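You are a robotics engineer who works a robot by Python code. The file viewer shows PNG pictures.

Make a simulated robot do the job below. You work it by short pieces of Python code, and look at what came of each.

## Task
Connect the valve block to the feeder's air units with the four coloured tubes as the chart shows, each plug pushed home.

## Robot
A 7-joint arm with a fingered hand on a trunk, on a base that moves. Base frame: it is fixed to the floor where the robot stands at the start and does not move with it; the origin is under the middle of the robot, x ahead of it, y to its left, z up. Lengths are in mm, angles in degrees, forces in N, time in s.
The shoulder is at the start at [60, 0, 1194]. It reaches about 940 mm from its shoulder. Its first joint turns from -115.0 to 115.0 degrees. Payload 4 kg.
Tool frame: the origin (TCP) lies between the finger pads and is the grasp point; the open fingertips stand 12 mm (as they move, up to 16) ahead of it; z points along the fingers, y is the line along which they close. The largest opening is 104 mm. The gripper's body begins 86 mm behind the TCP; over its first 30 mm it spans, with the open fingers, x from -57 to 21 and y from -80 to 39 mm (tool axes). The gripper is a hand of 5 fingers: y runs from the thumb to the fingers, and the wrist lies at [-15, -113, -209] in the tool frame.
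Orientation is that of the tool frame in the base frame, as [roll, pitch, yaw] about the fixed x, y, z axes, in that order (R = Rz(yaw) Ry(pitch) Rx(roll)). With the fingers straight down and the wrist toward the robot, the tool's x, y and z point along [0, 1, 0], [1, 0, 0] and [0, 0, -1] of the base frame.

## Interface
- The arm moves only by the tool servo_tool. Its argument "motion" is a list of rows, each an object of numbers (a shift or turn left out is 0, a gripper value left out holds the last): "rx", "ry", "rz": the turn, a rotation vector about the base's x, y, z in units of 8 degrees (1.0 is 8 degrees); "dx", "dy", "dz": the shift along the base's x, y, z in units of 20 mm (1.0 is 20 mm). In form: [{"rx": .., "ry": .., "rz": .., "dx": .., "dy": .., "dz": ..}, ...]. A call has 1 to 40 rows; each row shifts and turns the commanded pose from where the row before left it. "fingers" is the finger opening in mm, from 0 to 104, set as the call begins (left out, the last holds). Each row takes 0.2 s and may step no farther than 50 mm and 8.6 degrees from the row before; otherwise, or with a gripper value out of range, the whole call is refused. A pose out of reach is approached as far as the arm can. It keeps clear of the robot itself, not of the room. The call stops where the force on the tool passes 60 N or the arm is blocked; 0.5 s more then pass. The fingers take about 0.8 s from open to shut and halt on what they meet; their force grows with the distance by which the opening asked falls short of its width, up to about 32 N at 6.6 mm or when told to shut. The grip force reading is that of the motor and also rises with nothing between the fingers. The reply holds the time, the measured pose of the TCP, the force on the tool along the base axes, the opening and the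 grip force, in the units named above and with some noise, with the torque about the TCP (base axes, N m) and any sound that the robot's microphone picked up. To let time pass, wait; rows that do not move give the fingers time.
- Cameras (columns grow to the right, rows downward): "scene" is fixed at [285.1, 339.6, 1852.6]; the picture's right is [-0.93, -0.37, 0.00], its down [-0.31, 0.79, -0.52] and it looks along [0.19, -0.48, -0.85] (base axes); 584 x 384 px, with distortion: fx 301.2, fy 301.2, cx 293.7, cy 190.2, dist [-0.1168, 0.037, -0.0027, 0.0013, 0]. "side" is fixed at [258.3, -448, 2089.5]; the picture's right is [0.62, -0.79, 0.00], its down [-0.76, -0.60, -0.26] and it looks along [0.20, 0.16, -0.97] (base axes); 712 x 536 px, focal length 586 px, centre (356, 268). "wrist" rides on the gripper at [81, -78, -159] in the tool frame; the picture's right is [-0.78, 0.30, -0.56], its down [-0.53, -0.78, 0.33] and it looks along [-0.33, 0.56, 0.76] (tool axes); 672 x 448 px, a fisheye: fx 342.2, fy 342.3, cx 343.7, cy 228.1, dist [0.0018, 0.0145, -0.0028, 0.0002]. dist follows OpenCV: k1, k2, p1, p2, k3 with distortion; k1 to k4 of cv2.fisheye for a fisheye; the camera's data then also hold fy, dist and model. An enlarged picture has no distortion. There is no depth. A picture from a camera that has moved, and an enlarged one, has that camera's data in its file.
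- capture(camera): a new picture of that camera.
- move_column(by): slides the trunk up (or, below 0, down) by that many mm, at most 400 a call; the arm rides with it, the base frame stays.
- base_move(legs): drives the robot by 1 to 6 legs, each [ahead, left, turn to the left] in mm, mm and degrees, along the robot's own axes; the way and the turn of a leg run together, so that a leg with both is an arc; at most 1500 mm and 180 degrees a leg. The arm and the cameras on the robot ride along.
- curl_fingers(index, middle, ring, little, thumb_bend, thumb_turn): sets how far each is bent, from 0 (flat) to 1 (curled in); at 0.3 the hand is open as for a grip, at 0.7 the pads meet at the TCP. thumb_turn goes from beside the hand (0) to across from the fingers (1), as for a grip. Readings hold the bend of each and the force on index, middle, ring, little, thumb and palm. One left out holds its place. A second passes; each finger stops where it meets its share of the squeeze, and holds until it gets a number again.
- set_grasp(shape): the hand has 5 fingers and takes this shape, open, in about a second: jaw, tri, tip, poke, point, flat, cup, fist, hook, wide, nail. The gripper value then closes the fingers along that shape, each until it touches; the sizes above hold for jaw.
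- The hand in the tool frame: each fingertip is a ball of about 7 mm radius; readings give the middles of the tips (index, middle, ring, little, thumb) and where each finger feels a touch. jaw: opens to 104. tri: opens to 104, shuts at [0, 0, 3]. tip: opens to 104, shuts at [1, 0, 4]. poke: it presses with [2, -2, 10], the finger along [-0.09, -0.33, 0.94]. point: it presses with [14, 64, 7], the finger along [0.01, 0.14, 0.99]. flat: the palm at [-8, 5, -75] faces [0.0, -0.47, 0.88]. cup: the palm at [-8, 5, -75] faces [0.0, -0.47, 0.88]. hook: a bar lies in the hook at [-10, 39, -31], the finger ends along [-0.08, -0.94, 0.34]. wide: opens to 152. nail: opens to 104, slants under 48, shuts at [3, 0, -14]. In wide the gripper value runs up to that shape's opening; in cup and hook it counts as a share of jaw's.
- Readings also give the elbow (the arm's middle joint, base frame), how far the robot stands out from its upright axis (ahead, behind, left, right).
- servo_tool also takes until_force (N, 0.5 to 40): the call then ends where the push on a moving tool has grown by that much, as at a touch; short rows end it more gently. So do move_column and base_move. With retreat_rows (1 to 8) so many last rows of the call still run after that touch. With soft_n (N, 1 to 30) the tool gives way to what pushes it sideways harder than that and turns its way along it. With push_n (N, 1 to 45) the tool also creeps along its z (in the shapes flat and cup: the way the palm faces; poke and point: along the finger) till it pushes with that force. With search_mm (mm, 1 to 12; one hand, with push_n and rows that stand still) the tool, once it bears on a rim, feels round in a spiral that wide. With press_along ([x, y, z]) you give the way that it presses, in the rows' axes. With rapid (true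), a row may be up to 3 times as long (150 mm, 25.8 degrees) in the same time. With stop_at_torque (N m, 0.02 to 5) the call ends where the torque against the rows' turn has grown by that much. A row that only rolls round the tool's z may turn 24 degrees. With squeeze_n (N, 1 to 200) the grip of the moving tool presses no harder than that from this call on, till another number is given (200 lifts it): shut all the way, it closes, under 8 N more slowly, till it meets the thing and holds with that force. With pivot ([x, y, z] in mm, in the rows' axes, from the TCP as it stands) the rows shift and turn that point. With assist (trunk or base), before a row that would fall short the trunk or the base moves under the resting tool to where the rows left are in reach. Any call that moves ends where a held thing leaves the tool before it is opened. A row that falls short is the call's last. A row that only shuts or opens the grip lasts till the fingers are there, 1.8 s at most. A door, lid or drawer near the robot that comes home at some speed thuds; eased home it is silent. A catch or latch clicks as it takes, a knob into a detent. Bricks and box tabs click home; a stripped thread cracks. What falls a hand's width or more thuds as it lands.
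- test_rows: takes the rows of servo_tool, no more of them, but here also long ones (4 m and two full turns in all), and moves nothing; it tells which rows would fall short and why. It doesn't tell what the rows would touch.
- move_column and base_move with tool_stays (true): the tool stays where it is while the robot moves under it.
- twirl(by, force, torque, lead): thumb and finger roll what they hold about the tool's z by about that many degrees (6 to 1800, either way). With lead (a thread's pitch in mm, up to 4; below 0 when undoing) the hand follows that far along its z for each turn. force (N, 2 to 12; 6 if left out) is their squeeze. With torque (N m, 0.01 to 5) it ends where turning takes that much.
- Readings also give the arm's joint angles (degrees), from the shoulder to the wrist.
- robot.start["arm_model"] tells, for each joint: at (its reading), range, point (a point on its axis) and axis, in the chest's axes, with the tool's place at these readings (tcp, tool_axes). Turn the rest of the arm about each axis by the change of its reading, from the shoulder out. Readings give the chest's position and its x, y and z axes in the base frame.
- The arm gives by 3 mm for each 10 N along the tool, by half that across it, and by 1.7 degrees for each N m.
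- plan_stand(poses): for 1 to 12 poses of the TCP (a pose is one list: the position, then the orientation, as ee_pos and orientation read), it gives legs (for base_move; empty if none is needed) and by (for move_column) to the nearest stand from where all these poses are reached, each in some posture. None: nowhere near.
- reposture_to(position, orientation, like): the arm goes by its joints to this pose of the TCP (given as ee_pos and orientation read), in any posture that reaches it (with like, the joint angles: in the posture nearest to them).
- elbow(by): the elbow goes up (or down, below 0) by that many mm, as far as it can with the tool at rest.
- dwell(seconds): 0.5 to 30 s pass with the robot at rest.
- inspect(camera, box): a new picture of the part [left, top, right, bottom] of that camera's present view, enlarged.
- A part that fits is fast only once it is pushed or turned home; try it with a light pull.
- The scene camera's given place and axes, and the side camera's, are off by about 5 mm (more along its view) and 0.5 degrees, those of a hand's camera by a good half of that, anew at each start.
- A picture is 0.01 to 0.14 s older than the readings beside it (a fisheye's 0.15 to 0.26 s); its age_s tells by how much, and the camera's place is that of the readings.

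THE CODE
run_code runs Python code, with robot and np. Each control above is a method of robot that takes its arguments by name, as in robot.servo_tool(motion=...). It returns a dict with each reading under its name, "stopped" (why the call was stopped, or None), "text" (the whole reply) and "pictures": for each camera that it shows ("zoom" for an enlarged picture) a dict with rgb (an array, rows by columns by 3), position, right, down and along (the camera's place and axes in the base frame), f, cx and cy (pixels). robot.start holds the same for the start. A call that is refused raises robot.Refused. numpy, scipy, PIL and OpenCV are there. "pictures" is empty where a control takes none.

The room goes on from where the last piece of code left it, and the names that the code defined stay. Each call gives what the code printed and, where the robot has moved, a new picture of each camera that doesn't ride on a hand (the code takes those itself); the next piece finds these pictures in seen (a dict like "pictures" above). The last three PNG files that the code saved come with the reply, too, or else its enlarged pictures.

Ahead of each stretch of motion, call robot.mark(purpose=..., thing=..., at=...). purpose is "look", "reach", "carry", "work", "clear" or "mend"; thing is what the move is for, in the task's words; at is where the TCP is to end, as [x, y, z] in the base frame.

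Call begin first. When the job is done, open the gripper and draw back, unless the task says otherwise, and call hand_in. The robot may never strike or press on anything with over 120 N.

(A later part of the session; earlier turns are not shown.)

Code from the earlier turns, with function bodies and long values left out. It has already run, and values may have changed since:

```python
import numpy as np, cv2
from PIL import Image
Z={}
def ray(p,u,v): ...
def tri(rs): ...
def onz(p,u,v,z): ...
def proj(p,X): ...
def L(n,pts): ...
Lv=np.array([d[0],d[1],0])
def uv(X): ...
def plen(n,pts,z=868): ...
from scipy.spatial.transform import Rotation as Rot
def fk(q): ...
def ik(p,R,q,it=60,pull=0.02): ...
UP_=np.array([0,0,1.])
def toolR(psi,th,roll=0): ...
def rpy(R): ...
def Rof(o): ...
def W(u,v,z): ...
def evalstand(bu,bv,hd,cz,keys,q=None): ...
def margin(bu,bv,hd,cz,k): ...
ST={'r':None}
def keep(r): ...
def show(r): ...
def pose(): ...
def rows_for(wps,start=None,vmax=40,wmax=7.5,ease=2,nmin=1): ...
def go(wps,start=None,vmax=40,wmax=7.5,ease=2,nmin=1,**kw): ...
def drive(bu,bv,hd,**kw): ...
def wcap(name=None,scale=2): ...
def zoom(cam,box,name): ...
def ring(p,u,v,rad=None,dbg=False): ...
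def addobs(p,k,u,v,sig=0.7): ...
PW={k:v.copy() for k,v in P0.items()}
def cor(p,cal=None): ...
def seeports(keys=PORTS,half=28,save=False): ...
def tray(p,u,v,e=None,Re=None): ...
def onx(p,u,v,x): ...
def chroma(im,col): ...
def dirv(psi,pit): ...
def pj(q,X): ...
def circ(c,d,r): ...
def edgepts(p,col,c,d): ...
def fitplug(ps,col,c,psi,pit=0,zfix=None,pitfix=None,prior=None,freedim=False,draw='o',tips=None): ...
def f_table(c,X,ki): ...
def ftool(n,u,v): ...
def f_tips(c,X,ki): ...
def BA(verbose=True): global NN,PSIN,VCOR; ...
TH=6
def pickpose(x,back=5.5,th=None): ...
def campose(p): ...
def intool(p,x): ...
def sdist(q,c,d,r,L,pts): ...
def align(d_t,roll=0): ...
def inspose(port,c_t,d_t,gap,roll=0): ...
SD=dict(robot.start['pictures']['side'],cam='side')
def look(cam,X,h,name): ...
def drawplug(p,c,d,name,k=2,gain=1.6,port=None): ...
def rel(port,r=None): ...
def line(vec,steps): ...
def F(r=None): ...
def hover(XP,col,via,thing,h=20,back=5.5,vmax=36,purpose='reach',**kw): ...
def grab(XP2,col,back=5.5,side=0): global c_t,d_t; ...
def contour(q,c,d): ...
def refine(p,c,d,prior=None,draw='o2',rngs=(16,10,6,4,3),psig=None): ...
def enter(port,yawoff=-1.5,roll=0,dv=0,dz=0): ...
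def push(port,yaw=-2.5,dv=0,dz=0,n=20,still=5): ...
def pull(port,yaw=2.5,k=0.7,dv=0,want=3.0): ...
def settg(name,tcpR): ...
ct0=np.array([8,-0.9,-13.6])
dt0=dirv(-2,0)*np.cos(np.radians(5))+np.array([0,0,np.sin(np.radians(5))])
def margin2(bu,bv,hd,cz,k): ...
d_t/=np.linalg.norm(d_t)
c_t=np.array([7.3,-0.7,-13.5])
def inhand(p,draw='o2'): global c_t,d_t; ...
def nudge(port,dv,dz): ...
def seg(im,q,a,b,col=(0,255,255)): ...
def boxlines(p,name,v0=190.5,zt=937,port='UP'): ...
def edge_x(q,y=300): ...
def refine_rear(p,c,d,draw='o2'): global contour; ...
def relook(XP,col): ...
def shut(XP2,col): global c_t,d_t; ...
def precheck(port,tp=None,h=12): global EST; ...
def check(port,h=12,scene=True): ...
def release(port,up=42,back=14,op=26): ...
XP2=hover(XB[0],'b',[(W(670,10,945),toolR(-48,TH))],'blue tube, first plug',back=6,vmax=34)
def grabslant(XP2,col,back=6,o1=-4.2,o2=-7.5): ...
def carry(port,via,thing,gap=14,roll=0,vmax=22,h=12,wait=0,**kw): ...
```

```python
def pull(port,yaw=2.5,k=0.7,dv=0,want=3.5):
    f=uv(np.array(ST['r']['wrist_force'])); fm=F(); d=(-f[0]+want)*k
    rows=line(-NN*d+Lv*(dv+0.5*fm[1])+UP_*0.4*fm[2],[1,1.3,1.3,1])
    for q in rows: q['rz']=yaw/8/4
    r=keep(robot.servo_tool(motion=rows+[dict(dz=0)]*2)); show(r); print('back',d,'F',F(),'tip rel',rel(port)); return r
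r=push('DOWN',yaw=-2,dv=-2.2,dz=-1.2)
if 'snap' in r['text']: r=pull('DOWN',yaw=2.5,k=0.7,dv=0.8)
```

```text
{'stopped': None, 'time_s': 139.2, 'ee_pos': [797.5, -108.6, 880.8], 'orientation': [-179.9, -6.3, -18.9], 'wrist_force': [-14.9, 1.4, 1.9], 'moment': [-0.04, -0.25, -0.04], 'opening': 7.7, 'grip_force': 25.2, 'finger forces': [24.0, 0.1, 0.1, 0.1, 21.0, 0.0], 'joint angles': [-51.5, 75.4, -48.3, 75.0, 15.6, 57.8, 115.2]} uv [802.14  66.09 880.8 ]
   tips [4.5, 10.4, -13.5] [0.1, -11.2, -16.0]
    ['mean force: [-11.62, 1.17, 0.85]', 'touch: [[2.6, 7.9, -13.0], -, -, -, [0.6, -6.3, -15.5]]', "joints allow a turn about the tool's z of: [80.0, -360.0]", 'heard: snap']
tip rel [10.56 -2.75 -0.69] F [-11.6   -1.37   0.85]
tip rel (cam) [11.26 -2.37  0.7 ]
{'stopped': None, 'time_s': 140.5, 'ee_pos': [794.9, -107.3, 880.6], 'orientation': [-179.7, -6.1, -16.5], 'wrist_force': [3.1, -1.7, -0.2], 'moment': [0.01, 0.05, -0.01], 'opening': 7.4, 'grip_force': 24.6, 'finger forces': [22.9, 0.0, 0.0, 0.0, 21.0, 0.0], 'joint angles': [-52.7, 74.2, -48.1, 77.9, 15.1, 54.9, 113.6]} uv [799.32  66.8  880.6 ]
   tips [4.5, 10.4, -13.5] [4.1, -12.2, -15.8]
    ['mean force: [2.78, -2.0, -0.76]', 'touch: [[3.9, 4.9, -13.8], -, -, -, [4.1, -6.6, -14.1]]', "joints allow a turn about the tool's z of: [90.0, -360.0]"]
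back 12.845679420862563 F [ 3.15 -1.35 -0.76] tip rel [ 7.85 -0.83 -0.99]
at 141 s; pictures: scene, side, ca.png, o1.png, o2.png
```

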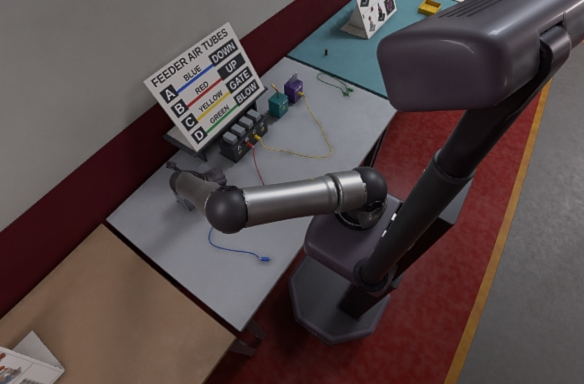

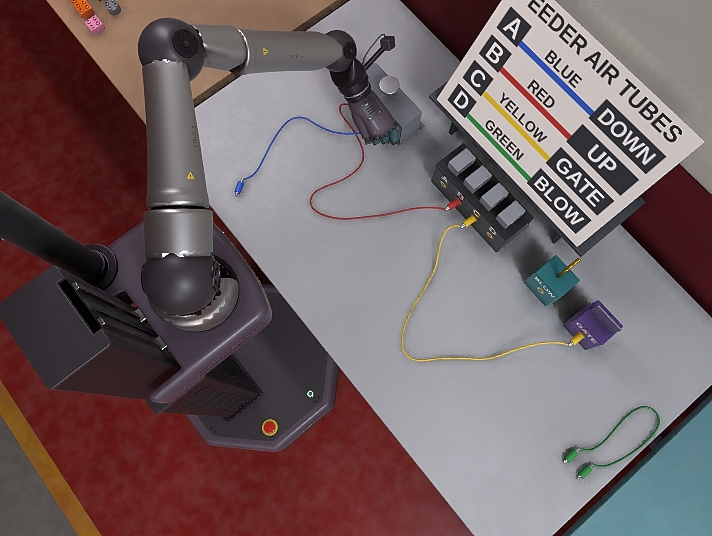

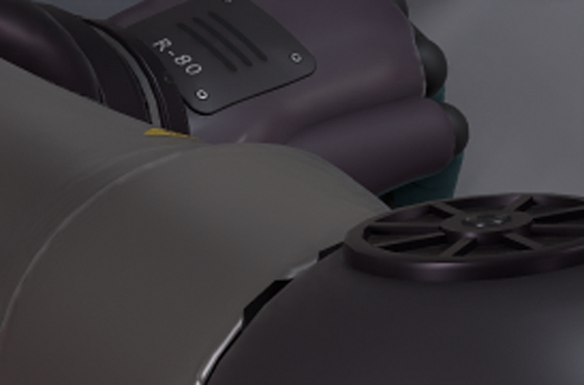

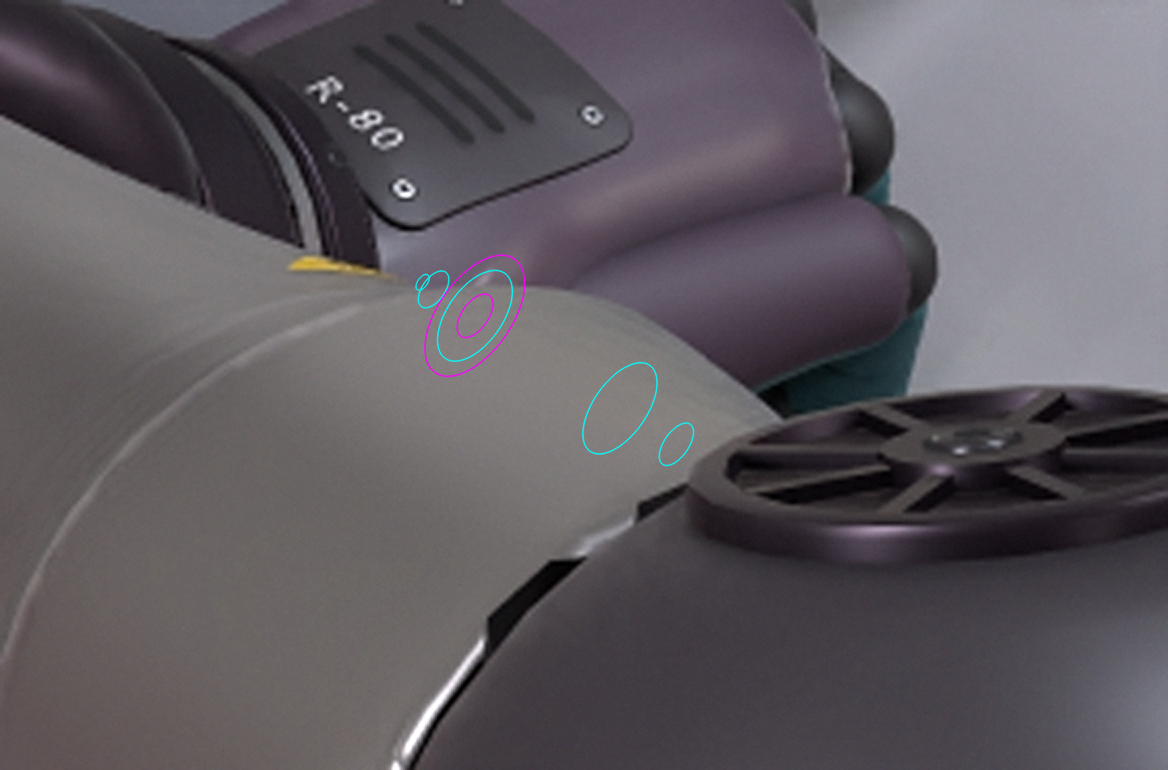

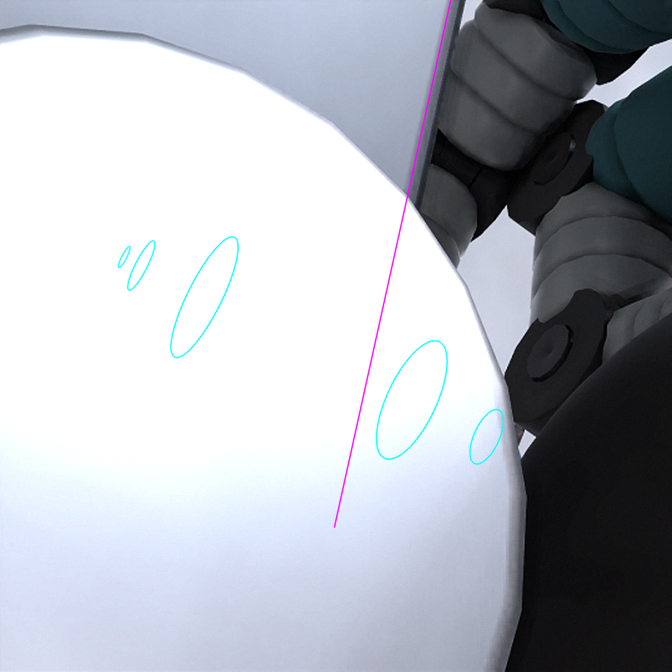

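```python
r=release('DOWN',up=48,back=18,op=26)
X0=onz(cor(SD),239,187,858); pb=look('side',X0,24,'sa'); pc=look('scene',X0,12,'cb')
XP=fitplug([pb,pc],'b',X0,-157,zfix=858,pitfix=(0,.1),draw='o2'); print(uv(XP[:3]),XP[3:])
def trypath(wps,label='',vmax=40):
    rows=rows_for(wps,vmax=vmax,ease=1); 
    if len(rows)>40: rows=rows_for(wps,vmax=120,wmax=8.4,ease=0)
    t=robot.test_rows(motion=rows)['text']; print(label,len(rows),t[:400]); return rows
psi=XP[3]%360
tcp,Rp=pickpose(XP,6)
trypath([(W(690,110,950),toolR(40,TH)),(W(580,160,940),toolR(125,TH)),(tcp+UP_*20,Rp),(tcp,Rp)],'ccw')
trypath([(W(690,110,950),toolR(-50,TH)),(W(580,160,940),toolR(-110,TH)),(tcp+UP_*20,Rp),(tcp,Rp)],'cw')
```

```text
{'stopped': None, 'time_s': 143.3, 'ee_pos': [774.7, -103.2, 931.2], 'orientation': [-179.7, -6.0, -16.6], 'wrist_force': [0.4, 0.8, -0.2], 'moment': [-0.05, 0.02, -0.01], 'opening': 27.1, 'grip_force': 0.1, 'finger forces': [0.0, 0.0, 0.1, 0.0, 0.0, 0.0], 'joint angles': [-56.4, 67.4, -50.4, 84.0, 13.3, 56.3, 112.0]} uv [778.71  66.44 931.2 ]
   tips [1.5, 21.3, -13.8] [1.9, -21.0, -14.7]
    ["joints allow a turn about the tool's z of: [90.0, -360.0]"]
[476.17 180.4  857.86] [-160.39   -0.      6.89   25.8 ]
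ccw 31 every row is in reach
fingertips at the last pose, as now bent (base frame): [[502.0, 96.0, 857.0], [524.0, 77.0, 890.0], [541.0, 80.0, 896.0], [552.0, 83.0, 901.0], [516.0, 56.0, 858.0]]
cw 21 would fall short: row 15, 16, 17, 18, 19, 20 (row 15: joint 6, 7 at its end (1 is at the shoulder); short by 21.0 mm and 8.0 degrees; another posture of the arm reaches the last pose; with assist the robot looks for a place from which the rows are in reach)
fingertips at the last pose, as now bent (base frame): [[502.0, 96.0, 857.0], [524.0, 77.0, 890.0], [541.0, 80.0, 896.0], [552.0, 83.0, 901.0]
at 143 s; pictures: scene, side, sa.png, cb.png, o2.png
```

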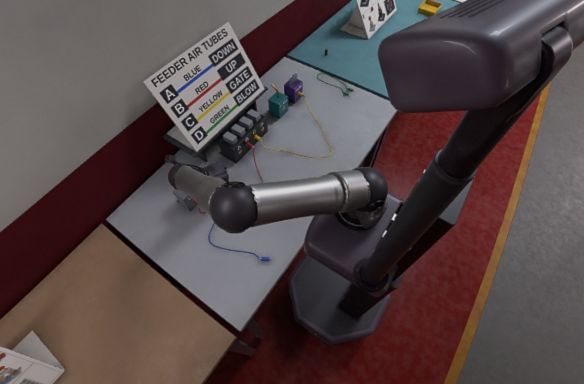

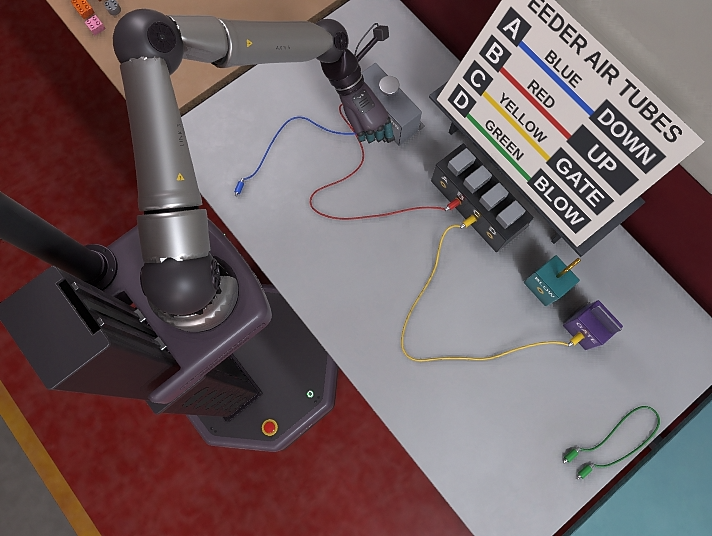

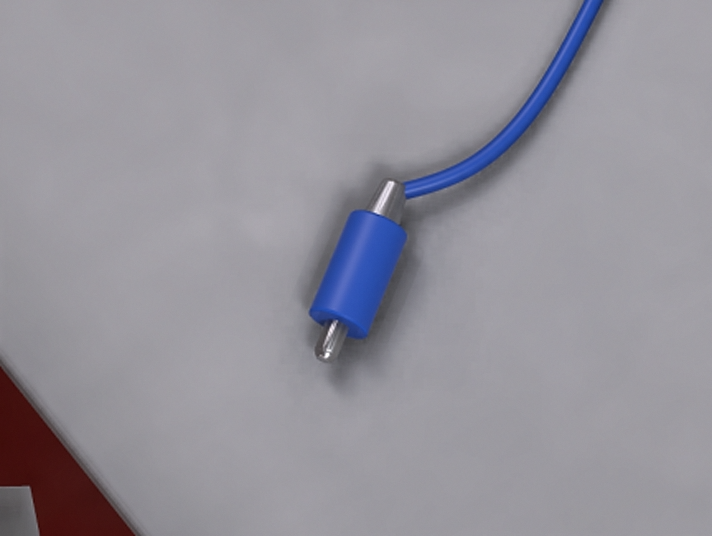

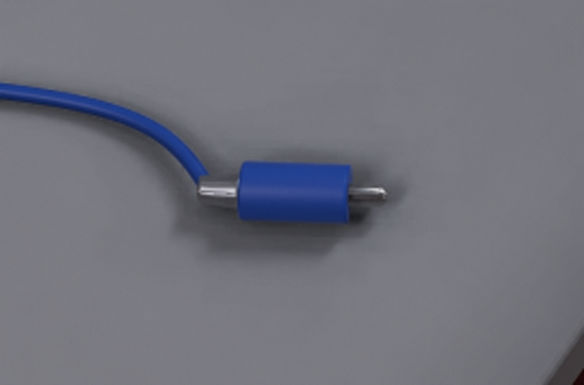

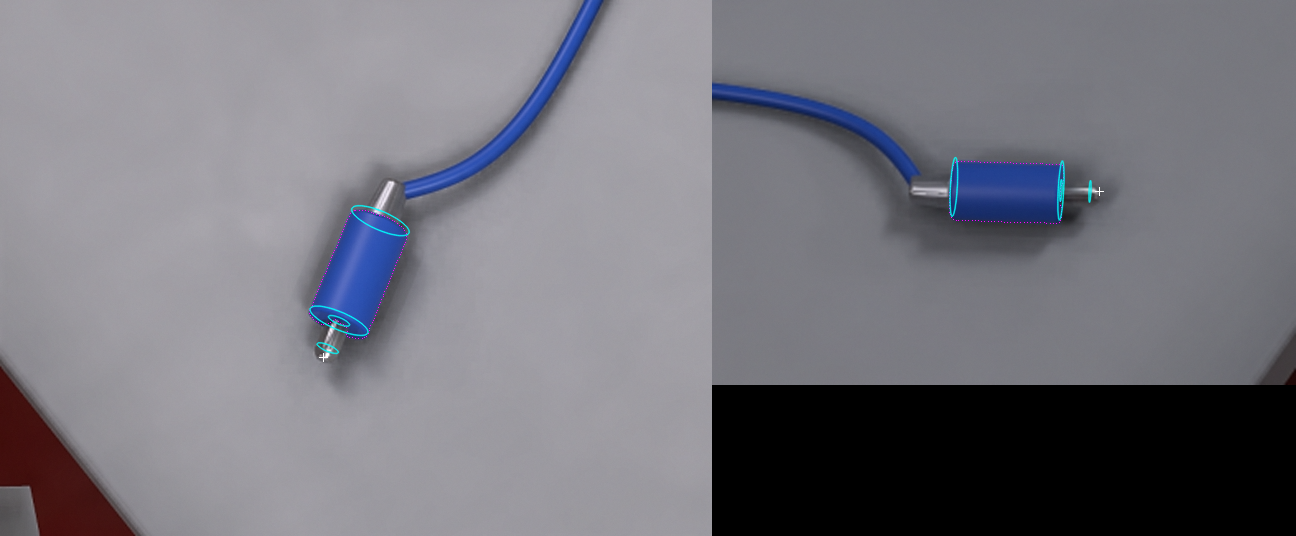

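```python
def longrows(wps,start=None):
    p0,R_=pose() if start is None else start; rows=[]
    for p,R in wps:
        d=(p-p0)/20; a=np.degrees(Rot.from_matrix(R@R_.T).as_rotvec())/8
        rows.append(dict(dx=float(d[0]),dy=float(d[1]),dz=float(d[2]),rx=float(a[0]),ry=float(a[1]),rz=float(a[2]))); p0,R_=p,R
    return rows
toA=[(W(690,110,950),toolR(40,TH)),(W(580,160,940),toolR(125,TH)),(tcp+UP_*20,Rp),(tcp,Rp),(tcp+UP_*20,Rp)]
tA,RA=inspose(PW['A'],ct0,dt0,14); hA,RH=inspose(PW['A'],ct0,dt0,-13); RH=Rot.from_euler('z',-4.5,degrees=True).as_matrix()@RH
for lab,rest in [('on ccw',[(W(560,110,930),toolR(245,TH)),(W(660,-20,930),toolR(300,TH)),(W(735,-105,905),toolR(335,TH)),(tA,RA),(hA,RH)]),('back cw',[(W(560,130,1000),toolR(140,TH)),(W(640,20,1010),toolR(50,TH)),(W(735,-100,920),toolR(-8,TH)),(tA,RA),(hA,RH)])]:
    print(lab,robot.test_rows(motion=longrows(toA+rest))['text'][:500])
# own model: follow the same way
def follow(wps,q=None,n=6):
    x,y,h=ST['r']['robot x, y, heading']; Rb=Rot.from_euler('z',h,degrees=True).as_matrix(); c=np.array(ST['r']['chest position'])
    q=np.array(ST['r']['joint angles']) if q is None else q; p0,R_=pose()
    for p,R in wps:
        rv=Rot.from_matrix(R@R_.T).as_rotvec()
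        for s in np.linspace(0,1,n+1)[1:]: q,e,a,pts=ik(Rb.T@(p0+(p-p0)*s-c),Rb.T@Rot.from_rotvec(rv*s).as_matrix()@R_,q,it=14,pull=0.01)
        print(q.round(0),round(e,1),round(a,1),'elbow',uv(Rb@pts[3]+c).round(0)); p0,R_=p,R
follow(toA+[(W(560,110,930),toolR(245,TH)),(W(660,-20,930),toolR(300,TH)),(W(735,-105,905),toolR(335,TH)),(tA,RA),(hA,RH)])
```

```text
on ccw every row is in reach
fingertips at the last pose, as now bent (base frame): [[753.0, -305.0, 894.0], [748.0, -277.0, 927.0], [734.0, -269.0, 933.0], [723.0, -264.0, 938.0], [767.0, -266.0, 895.0]]
back cw every row is in reach
fingertips at the last pose, as now bent (base frame): [[754.0, -305.0, 894.0], [749.0, -277.0, 927.0], [734.0, -269.0, 933.0], [723.0, -264.0, 938.0], [767.0, -266.0, 895.0]]
[-73.  50. -48. 119.  -2.   9.  82.] 0.0 0.0 elbow [ 359.  217. 1422.]
[-52.  39. -34. 135. -57. -44.  45.] 0.0 0.0 elbow [ 417.  135. 1467.]
[-51.  55. -26. 120. -98. -60.  17.] 0.0 0.0 elbow [ 463.  185. 1394.]
[-49.  58. -23. 119. -96. -57.  14.] 0.0 0.0 elbow [ 479.  185. 1379.]
[-48.  54. -23. 120. -99. -57.  17.] 0.0 0.0 elbow [ 471.  174. 1399.]
[ -49.   53.  -35.  104. -139.  -76.    4.] 0.0 0.0 elbow [ 463.  172. 1407.]
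[ -51.   62.  -49.   98. -160.  -67.  -44.] 0.0 0.0 elbow [ 477.  200. 1361.]
[ -48.   72.  -58.   99. -151.  -42.  -86.] 0.0 0.0 elbow [ 504.  209. 1302.]
[ -46.   81.  -63.   93. -138.  -40. -103.] 0.0 0.0 elbow [ 520.  211. 1250.]
[ -45.   88.  -70.   85. -131.  -52. -102.] 0.0 0.0 elbow [ 528.  210. 1205.]
at 143 s; pictures: scene, side
```

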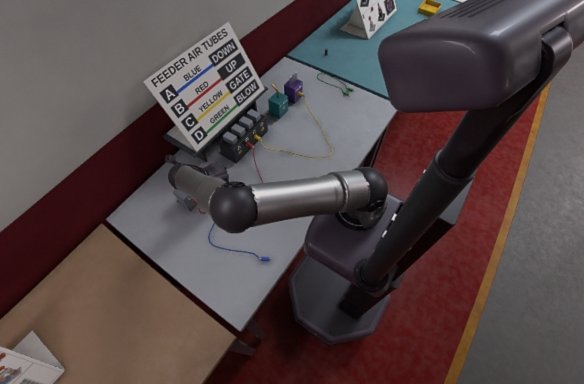

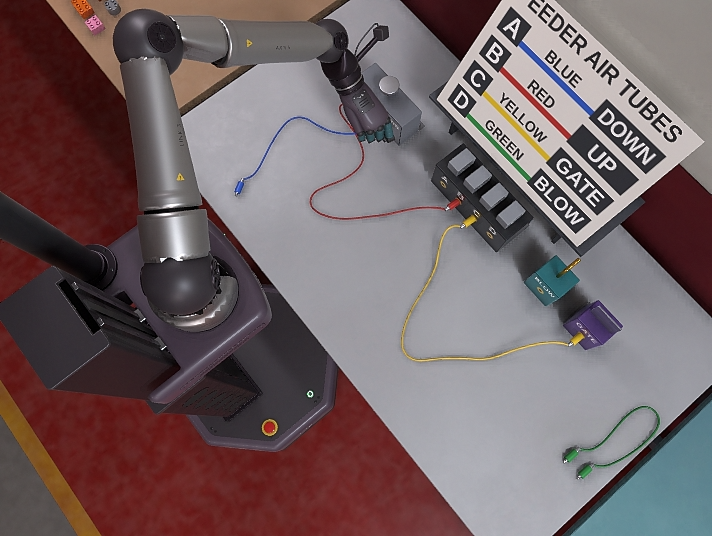

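```python
XP2=hover(XP,'b',[(W(690,110,950),toolR(40,TH)),(W(570,165,930),toolR(130,TH))],'blue tube, second plug',back=6)
print(ST['r']['elbow'])
pa=look('side',PW['DOWN']-NN*20,20,'sa'); drawplug(pa,PW['DOWN']-NN*13,NN,'o3',k=1.3,port=PW['DOWN']); Image.open('o1.png').save('o1.png')
```

```text
{'stopped': None, 'time_s': 150.4, 'ee_pos': [506.4, 77.4, 862.9], 'orientation': [179.7, -6.3, -160.4], 'wrist_force': [-0.5, 0.1, -0.2], 'moment': [-0.01, -0.01, 0.02], 'opening': 27.1, 'grip_force': 0.0, 'finger forces': [0.0, 0.1, 0.1, 0.0, 0.0, 0.0], 'joint angles': [-60.1, 60.0, -36.1, 120.3, -92.1, -68.5, 15.8]} uv [477.76 184.88 862.9 ]
   tips [1.5, 21.3, -13.8] [1.9, -21.0, -14.7]
    ["joints allow a turn about the tool's z of: [70.0, -190.0]"]
plug [474.71 178.19 858.03] [-160.28    0.      6.92   25.82] (array([ 6.13, -2.69,  5.48]), array([ 0.99, -0.  ,  0.11]), (np.float64(-0.0), np.float64(6.3)))
[468.9, 124.8, 1368.2]
at 150 s; pictures: scene, side, sa.png, o3.png, o1.png
```

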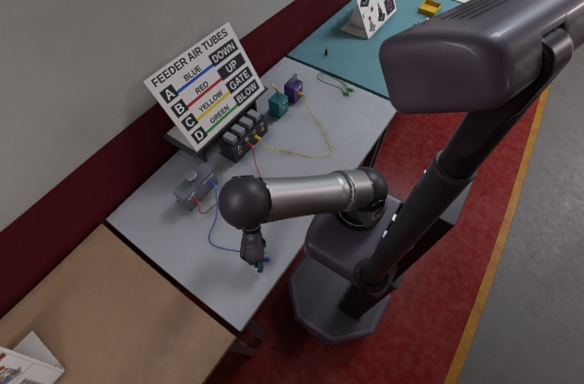

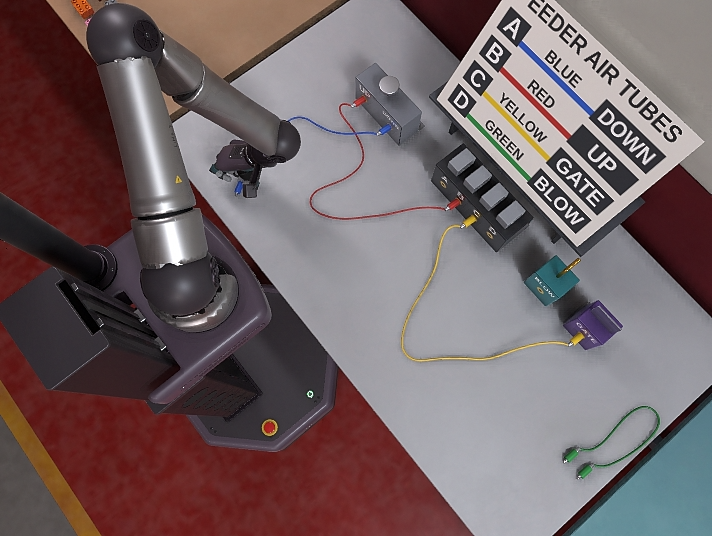

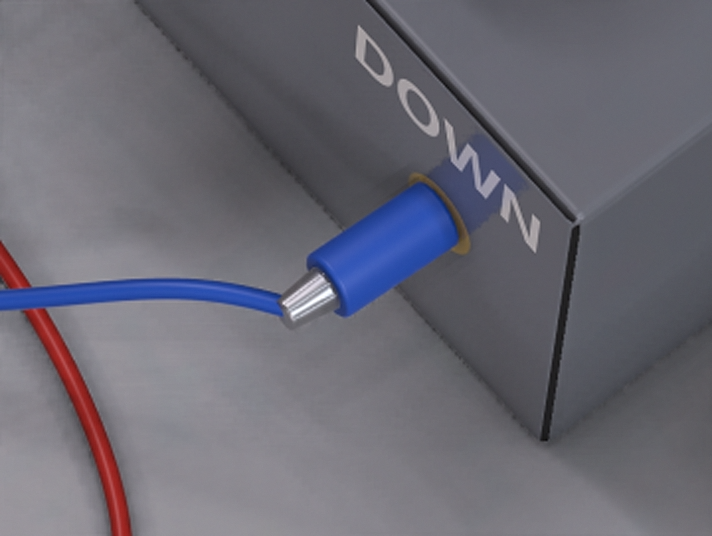

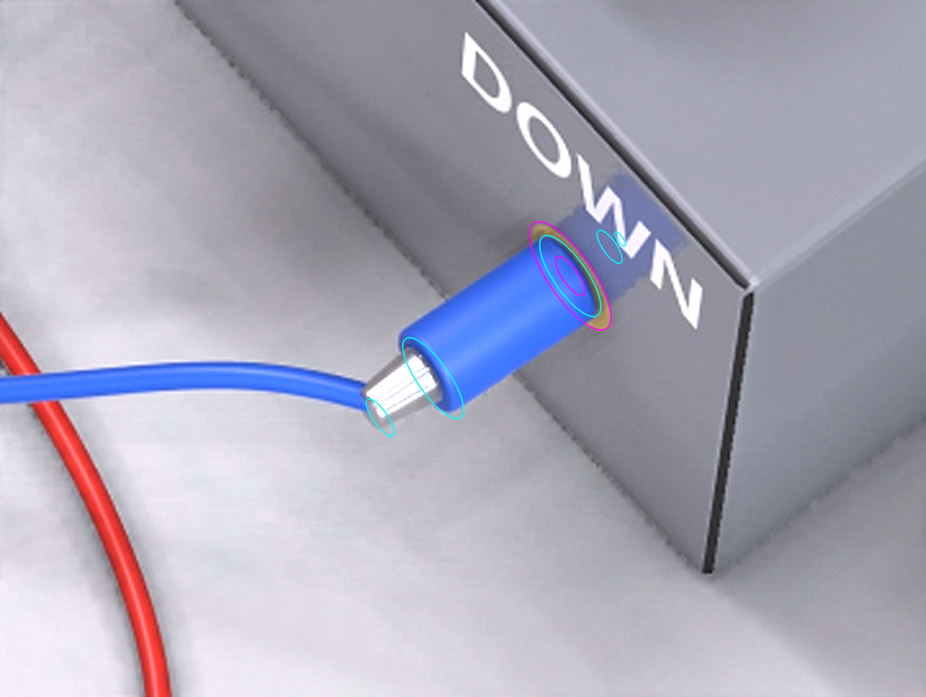

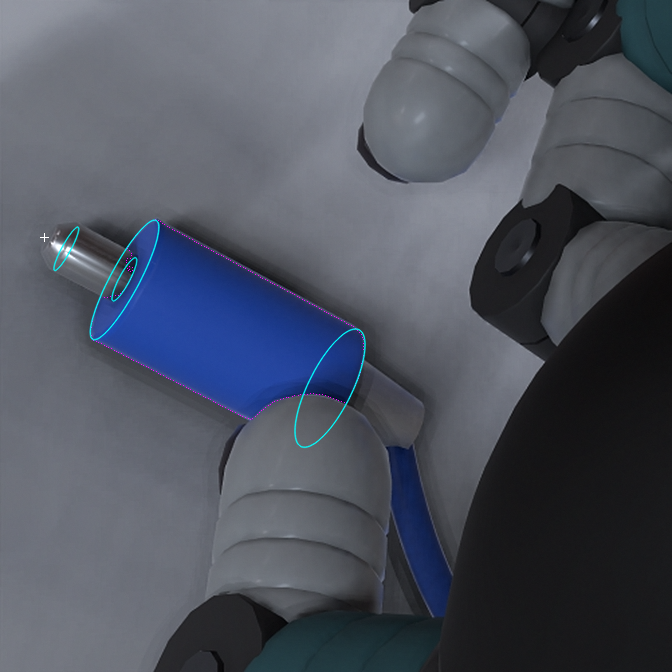

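```python
ok=grab(XP2,'b',back=6)
```

```text
{'stopped': "stopped in row 6: the force on the tool changed by as much as was asked; the commanded pose now lies on the row's line, as far along as the tool got", 'time_s': 152.4, 'ee_pos': [510.1, 75.0, 843.2], 'orientation': [179.9, -5.8, -159.9], 'wrist_force': [0.0, 1.0, 1.4], 'moment': [0.01, -0.02, 0.01], 'opening': 25.8, 'grip_force': 0.1, 'finger forces': [0.9, 0.0, 0.1, 0.0, 0.2, 0.1], 'joint angles': [-58.7, 63.1, -34.5, 118.6, -90.2, -67.9, 13.4]} uv [481.89 183.33 843.2 ]
   tips [2.0, 20.2, -14.3] [1.9, -21.0, -14.7]
    ['touch: [[4.5, 18.5, -6.0], -, -, -, [-1.8, -22.5, -7.0]]', "joints allow a turn about the tool's z of: [70.0, -200.0]", "stopped in row 6: the force on the tool changed by as much as was asked; the commanded pose now lies on the row's line, as far along as the tool got"]
{'stopped': None, 'time_s': 153.7, 'ee_pos': [509.6, 75.9, 843.4], 'orientation': [179.8, -5.9, -159.9], 'wrist_force': [-0.1, -0.3, 2.2], 'moment': [0.0, 0.01, 0.02], 'opening': 10.5, 'grip_force': 4.6, 'finger forces': [6.2, 0.0, 0.0, 0.0, 5.1, 0.0], 'joint angles': [-58.6, 63.3, -34.4, 118.5, -90.2, -67.9, 13.4]} uv [481.21 184.1  843.4 ]
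   tips [3.0, 11.1, -14.3] [3.0, -14.5, -15.4]
    ['touch: [[3.7, 7.2, -12.8], -, -, -, [2.2, -8.4, -14.1]]', "joints allow a turn about the tool's z of: [70.0, -200.0]"]
by colour [ 10.3   -1.9  -15.32] (np.float64(-1.1), np.float64(5.8)) ec z 842.2356129198841
in hand [  9.69  -1.29 -14.17] (np.float64(-0.1), np.float64(6.4)) raw pinch depth -17.3 used -14.9
at 154 s; pictures: scene, side, wg.png, o2.png
```

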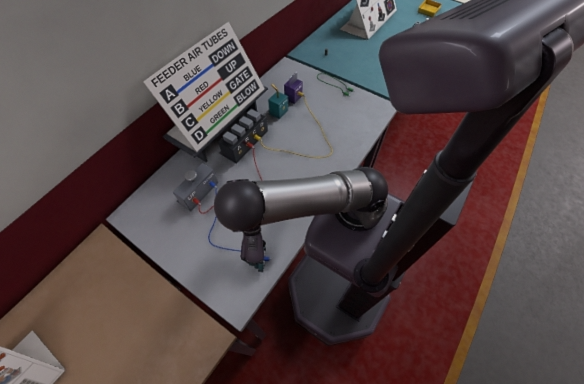

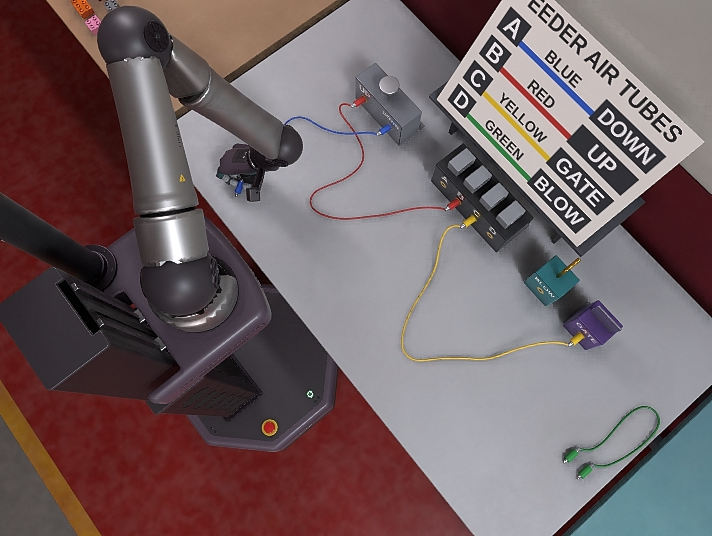

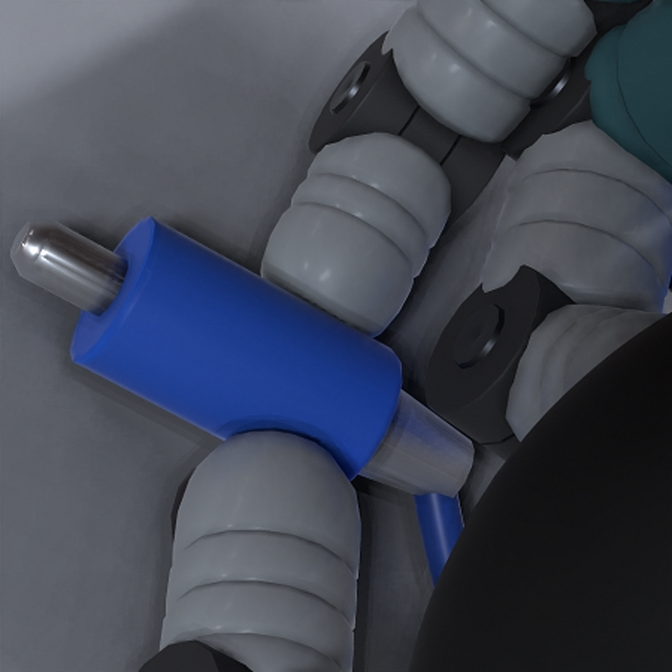

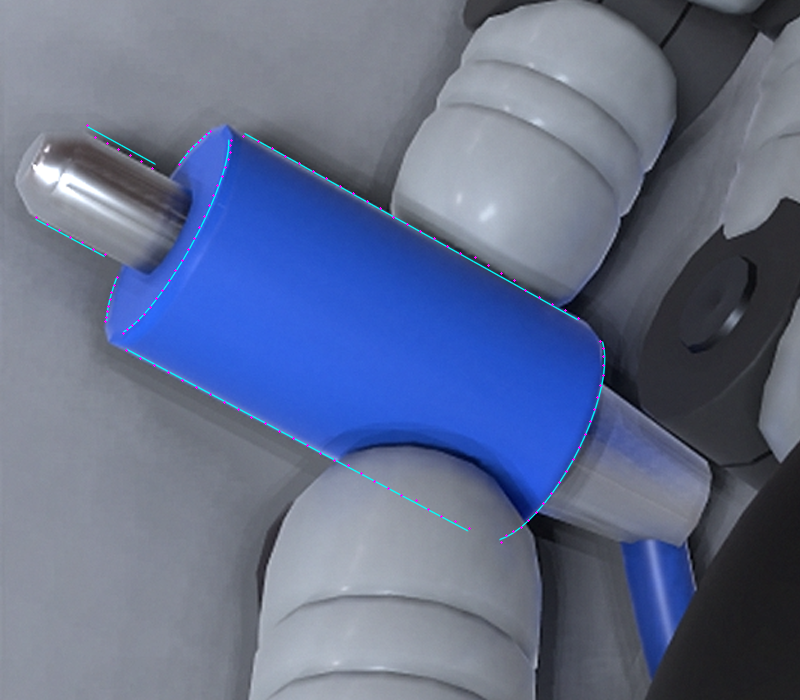

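```python
r=carry('A',[(W(540,110,915),toolR(245,TH)),(W(645,-25,925),toolR(300,TH)),(W(730,-108,906),toolR(336,TH))],'blue tube, second plug to A',vmax=36,wait=1)
print(ST['r']['elbow'])
```

```text
25 rows
{'stopped': None, 'time_s': 159.3, 'ee_pos': [735.1, -280.3, 881.6], 'orientation': [-179.9, -6.2, -13.3], 'wrist_force': [-0.2, -0.4, -0.1], 'moment': [-0.03, 0.01, 0.02], 'opening': 8.4, 'grip_force': 4.6, 'finger forces': [4.7, 0.0, 0.1, 0.0, 4.6, 0.0], 'joint angles': [-45.7, 78.4, -60.5, 94.9, -140.6, -36.7, -102.5]} uv [ 778.27 -115.03  881.6 ]
   tips [3.8, 10.6, -12.9] [2.8, -13.6, -15.0]
    ['touch: [[4.4, 6.0, -14.5], -, -, -, [3.4, -8.2, -14.1]]', "joints allow a turn about the tool's z of: [360.0, -60.0]"]
in hand [  9.84  -0.68 -13.33] (np.float64(0.7), np.float64(5.1)) raw pinch depth -15.9 used -13.9
  tip rel [-11.14  -0.62   1.48]
  tip rel [-11.38  -1.06   0.94]
  tip rel [-13.72  -1.08  -0.4 ]
  tip rel [-11.75  -0.88   0.88]
  heading err -1.126540532263089 pitch 1.131204642391672
[552.7, 87.3, 1263.6]
at 159 s; pictures: scene, side, ca.png, o2.png, o1.png
```

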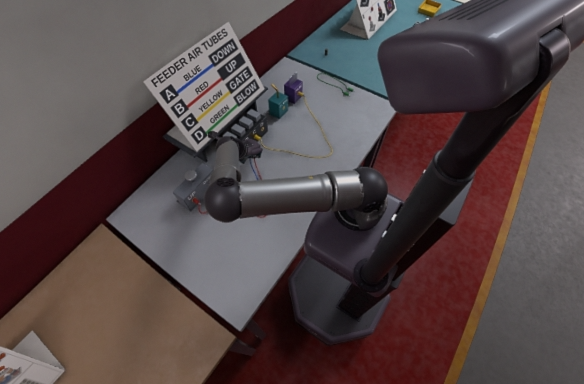

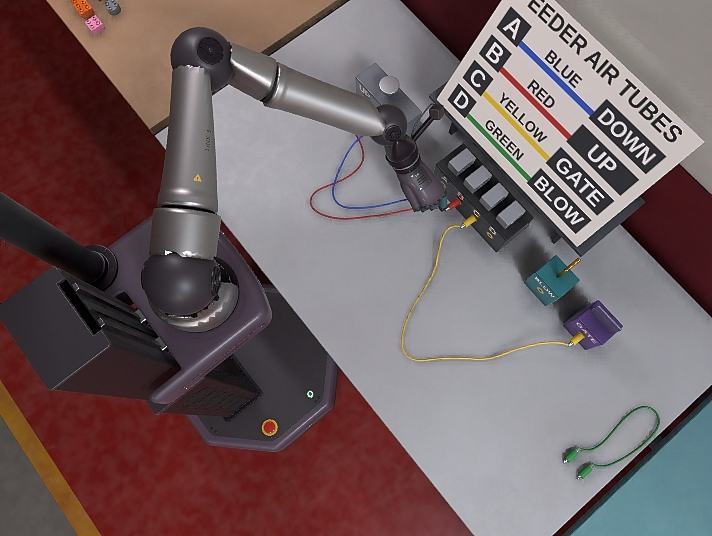

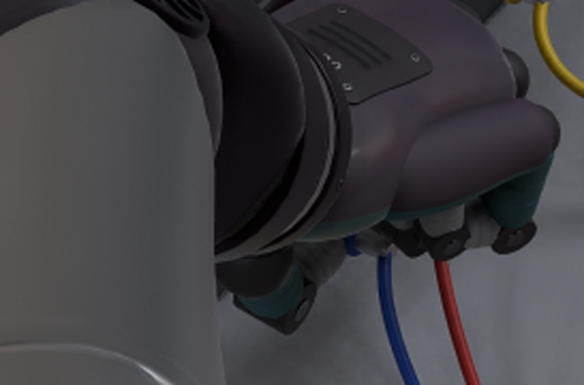

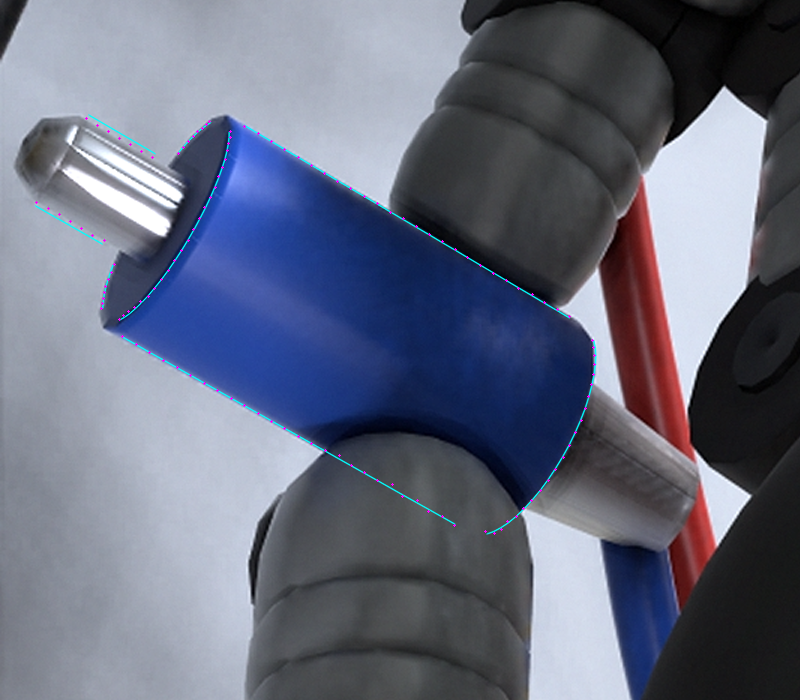

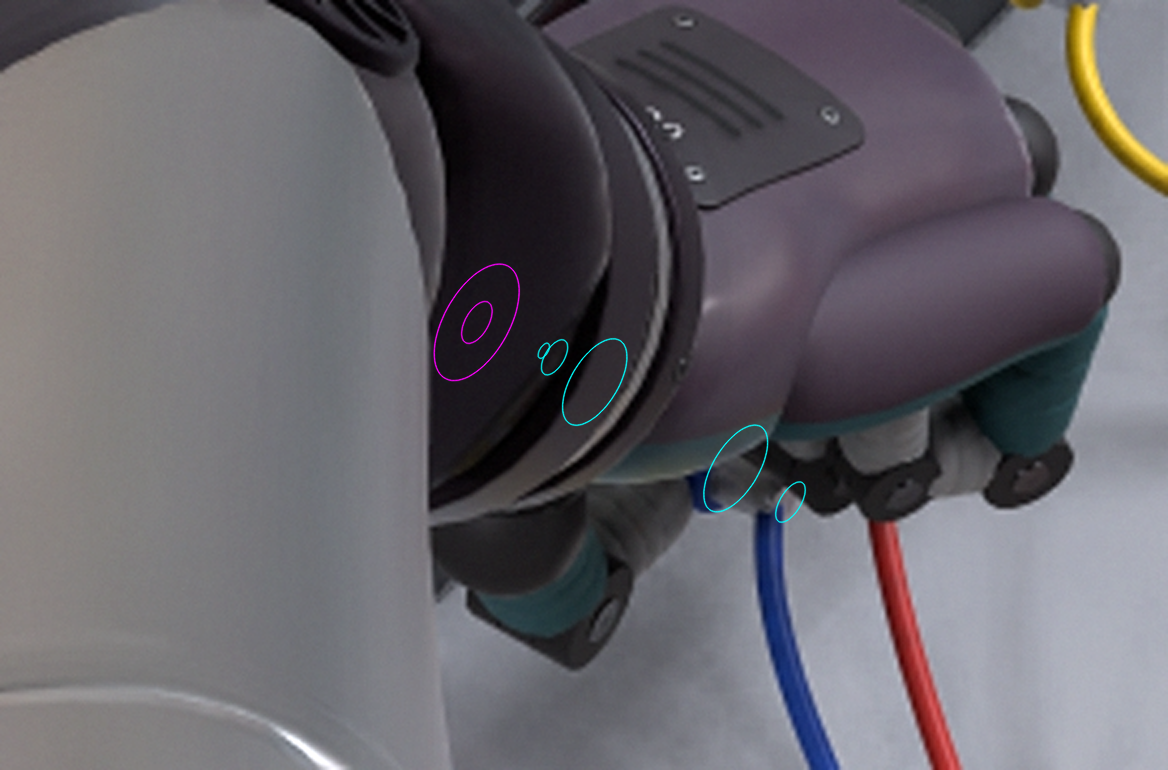

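```python
r=enter('A',dz=-0.5)
```

```text
{'stopped': "stopped in row 8: the force on the tool changed by as much as was asked; the commanded pose now lies on the row's line, as far along as the tool got", 'time_s': 161.4, 'ee_pos': [747.5, -283.2, 879.9], 'orientation': [180.0, -5.1, -13.4], 'wrist_force': [0.2, -0.2, -1.3], 'moment': [0.01, 0.01, 0.02], 'opening': 7.5, 'grip_force': 4.8, 'finger forces': [5.5, 0.0, 0.0, 0.0, 5.4, 0.1], 'joint angles': [-44.4, 79.5, -61.1, 91.2, -141.5, -39.5, -101.8]} uv [ 791.01 -115.19  879.9 ]
   tips [3.2, 9.8, -14.0] [2.0, -13.7, -14.9]
    ['touch: [[3.5, 5.4, -12.9], -, -, -, [1.7, -8.1, -13.9]]', "joints allow a turn about the tool's z of: [360.0, -60.0]", "stopped in row 8: the force on the tool changed by as much as was asked; the commanded pose now lies on the row's line, as far along as the tool got"]
tip rel [ 1.63 -1.27 -1.36] F [ 0.24 -0.15 -1.3 ]
tip rel (cam) [ 2.09 -1.48  0.31]
at 161 s; pictures: scene, side, ca.png, o1.png, o2.png
```

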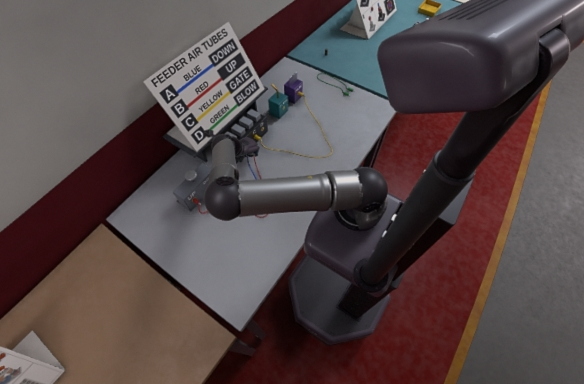

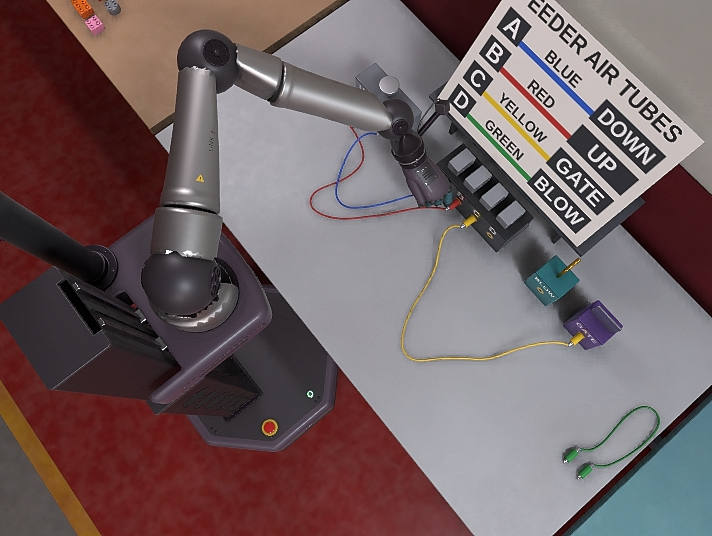

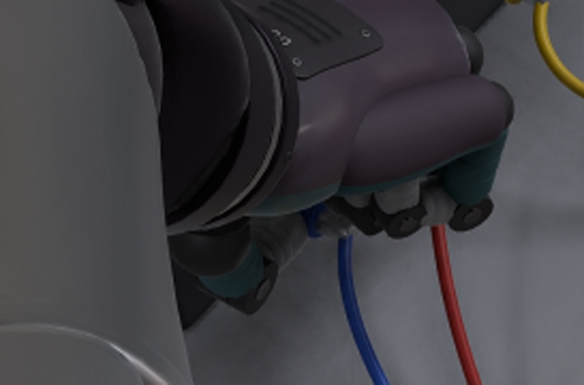

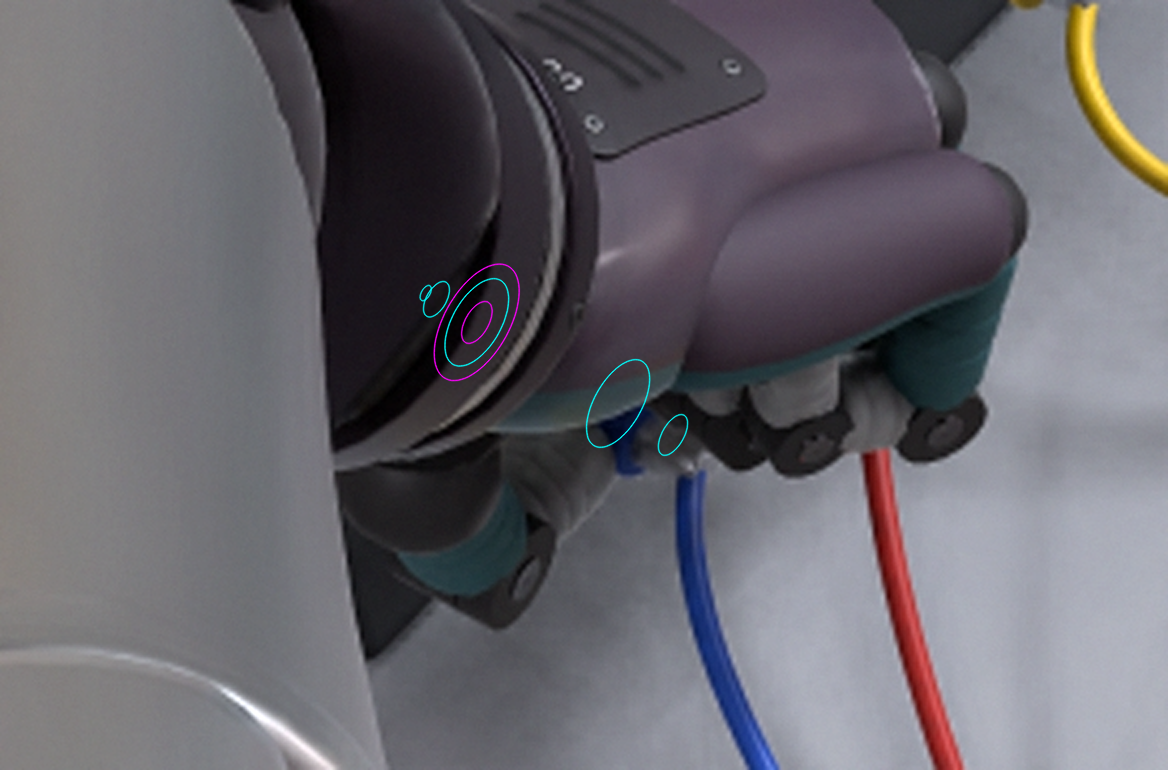

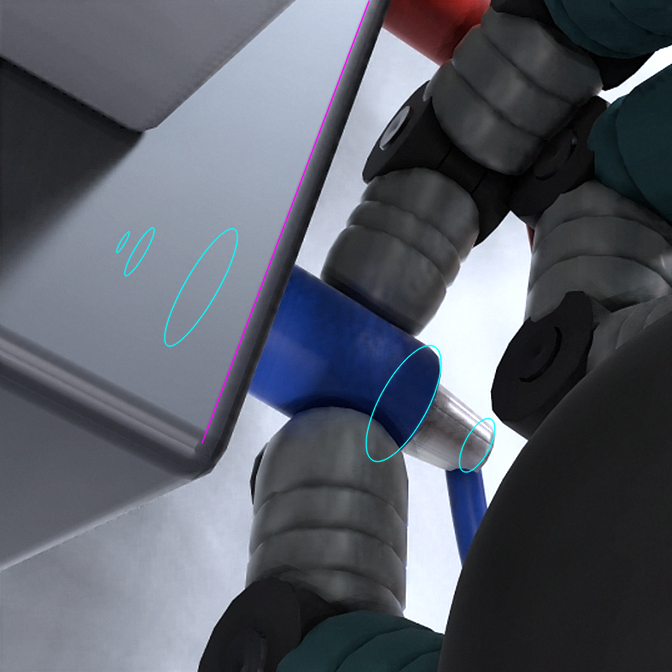

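```python
r=push('A',yaw=-3,dv=-0.2,dz=-0.3)
if 'snap' in r['text']: r=pull('A',yaw=3,k=0.7,dv=-0.3)
```

```text
{'stopped': None, 'time_s': 163.4, 'ee_pos': [755.8, -286.0, 880.3], 'orientation': [179.9, -4.9, -17.0], 'wrist_force': [-17.6, 1.0, 1.3], 'moment': [0.01, -0.25, -0.06], 'opening': 6.9, 'grip_force': 25.4, 'finger forces': [23.9, 0.1, 0.0, 0.0, 22.5, 0.0], 'joint angles': [-43.0, 81.4, -62.4, 86.6, -141.9, -44.8, -97.7]} uv [ 799.71 -116.13  880.3 ]
   tips [3.9, 10.3, -12.6] [-0.1, -11.4, -16.9]
    ['mean force: [-13.86, 1.55, 0.5]', 'touch: [[2.0, 6.3, -14.4], -, -, -, [0.7, -7.1, -15.9]]', "joints allow a turn about the tool's z of: [360.0, -70.0]", 'heard: snap']
tip rel [10.32 -4.15 -1.06] F [-13.87  -1.48   0.5 ]
tip rel (cam) [10.95 -3.17 -0.04]
{'stopped': None, 'time_s': 165.0, 'ee_pos': [754.3, -283.5, 881.4], 'orientation': [179.9, -5.1, -13.3], 'wrist_force': [6.7, -4.0, -0.6], 'moment': [0.05, 0.11, -0.02], 'opening': 6.4, 'grip_force': 25.4, 'finger forces': [24.2, 0.0, 0.1, 0.0, 22.5, 0.0], 'joint angles': [-44.1, 79.9, -61.4, 90.0, -141.7, -40.4, -101.4]} uv [ 797.71 -114.01  881.4 ]
   tips [3.9, 10.3, -12.6] [3.3, -12.0, -16.5]
    ['mean force: [5.0, -2.85, -0.26]', 'touch: [[4.0, 5.4, -13.8], -, -, -, [2.6, -7.5, -14.8]]', "joints allow a turn about the tool's z of: [360.0, -60.0]"]
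back 14.630696870047098 F [ 5.5  -1.7  -0.26] tip rel [ 8.33 -0.02  0.14]
at 165 s; pictures: scene, side, ca.png, o1.png, o2.png
```

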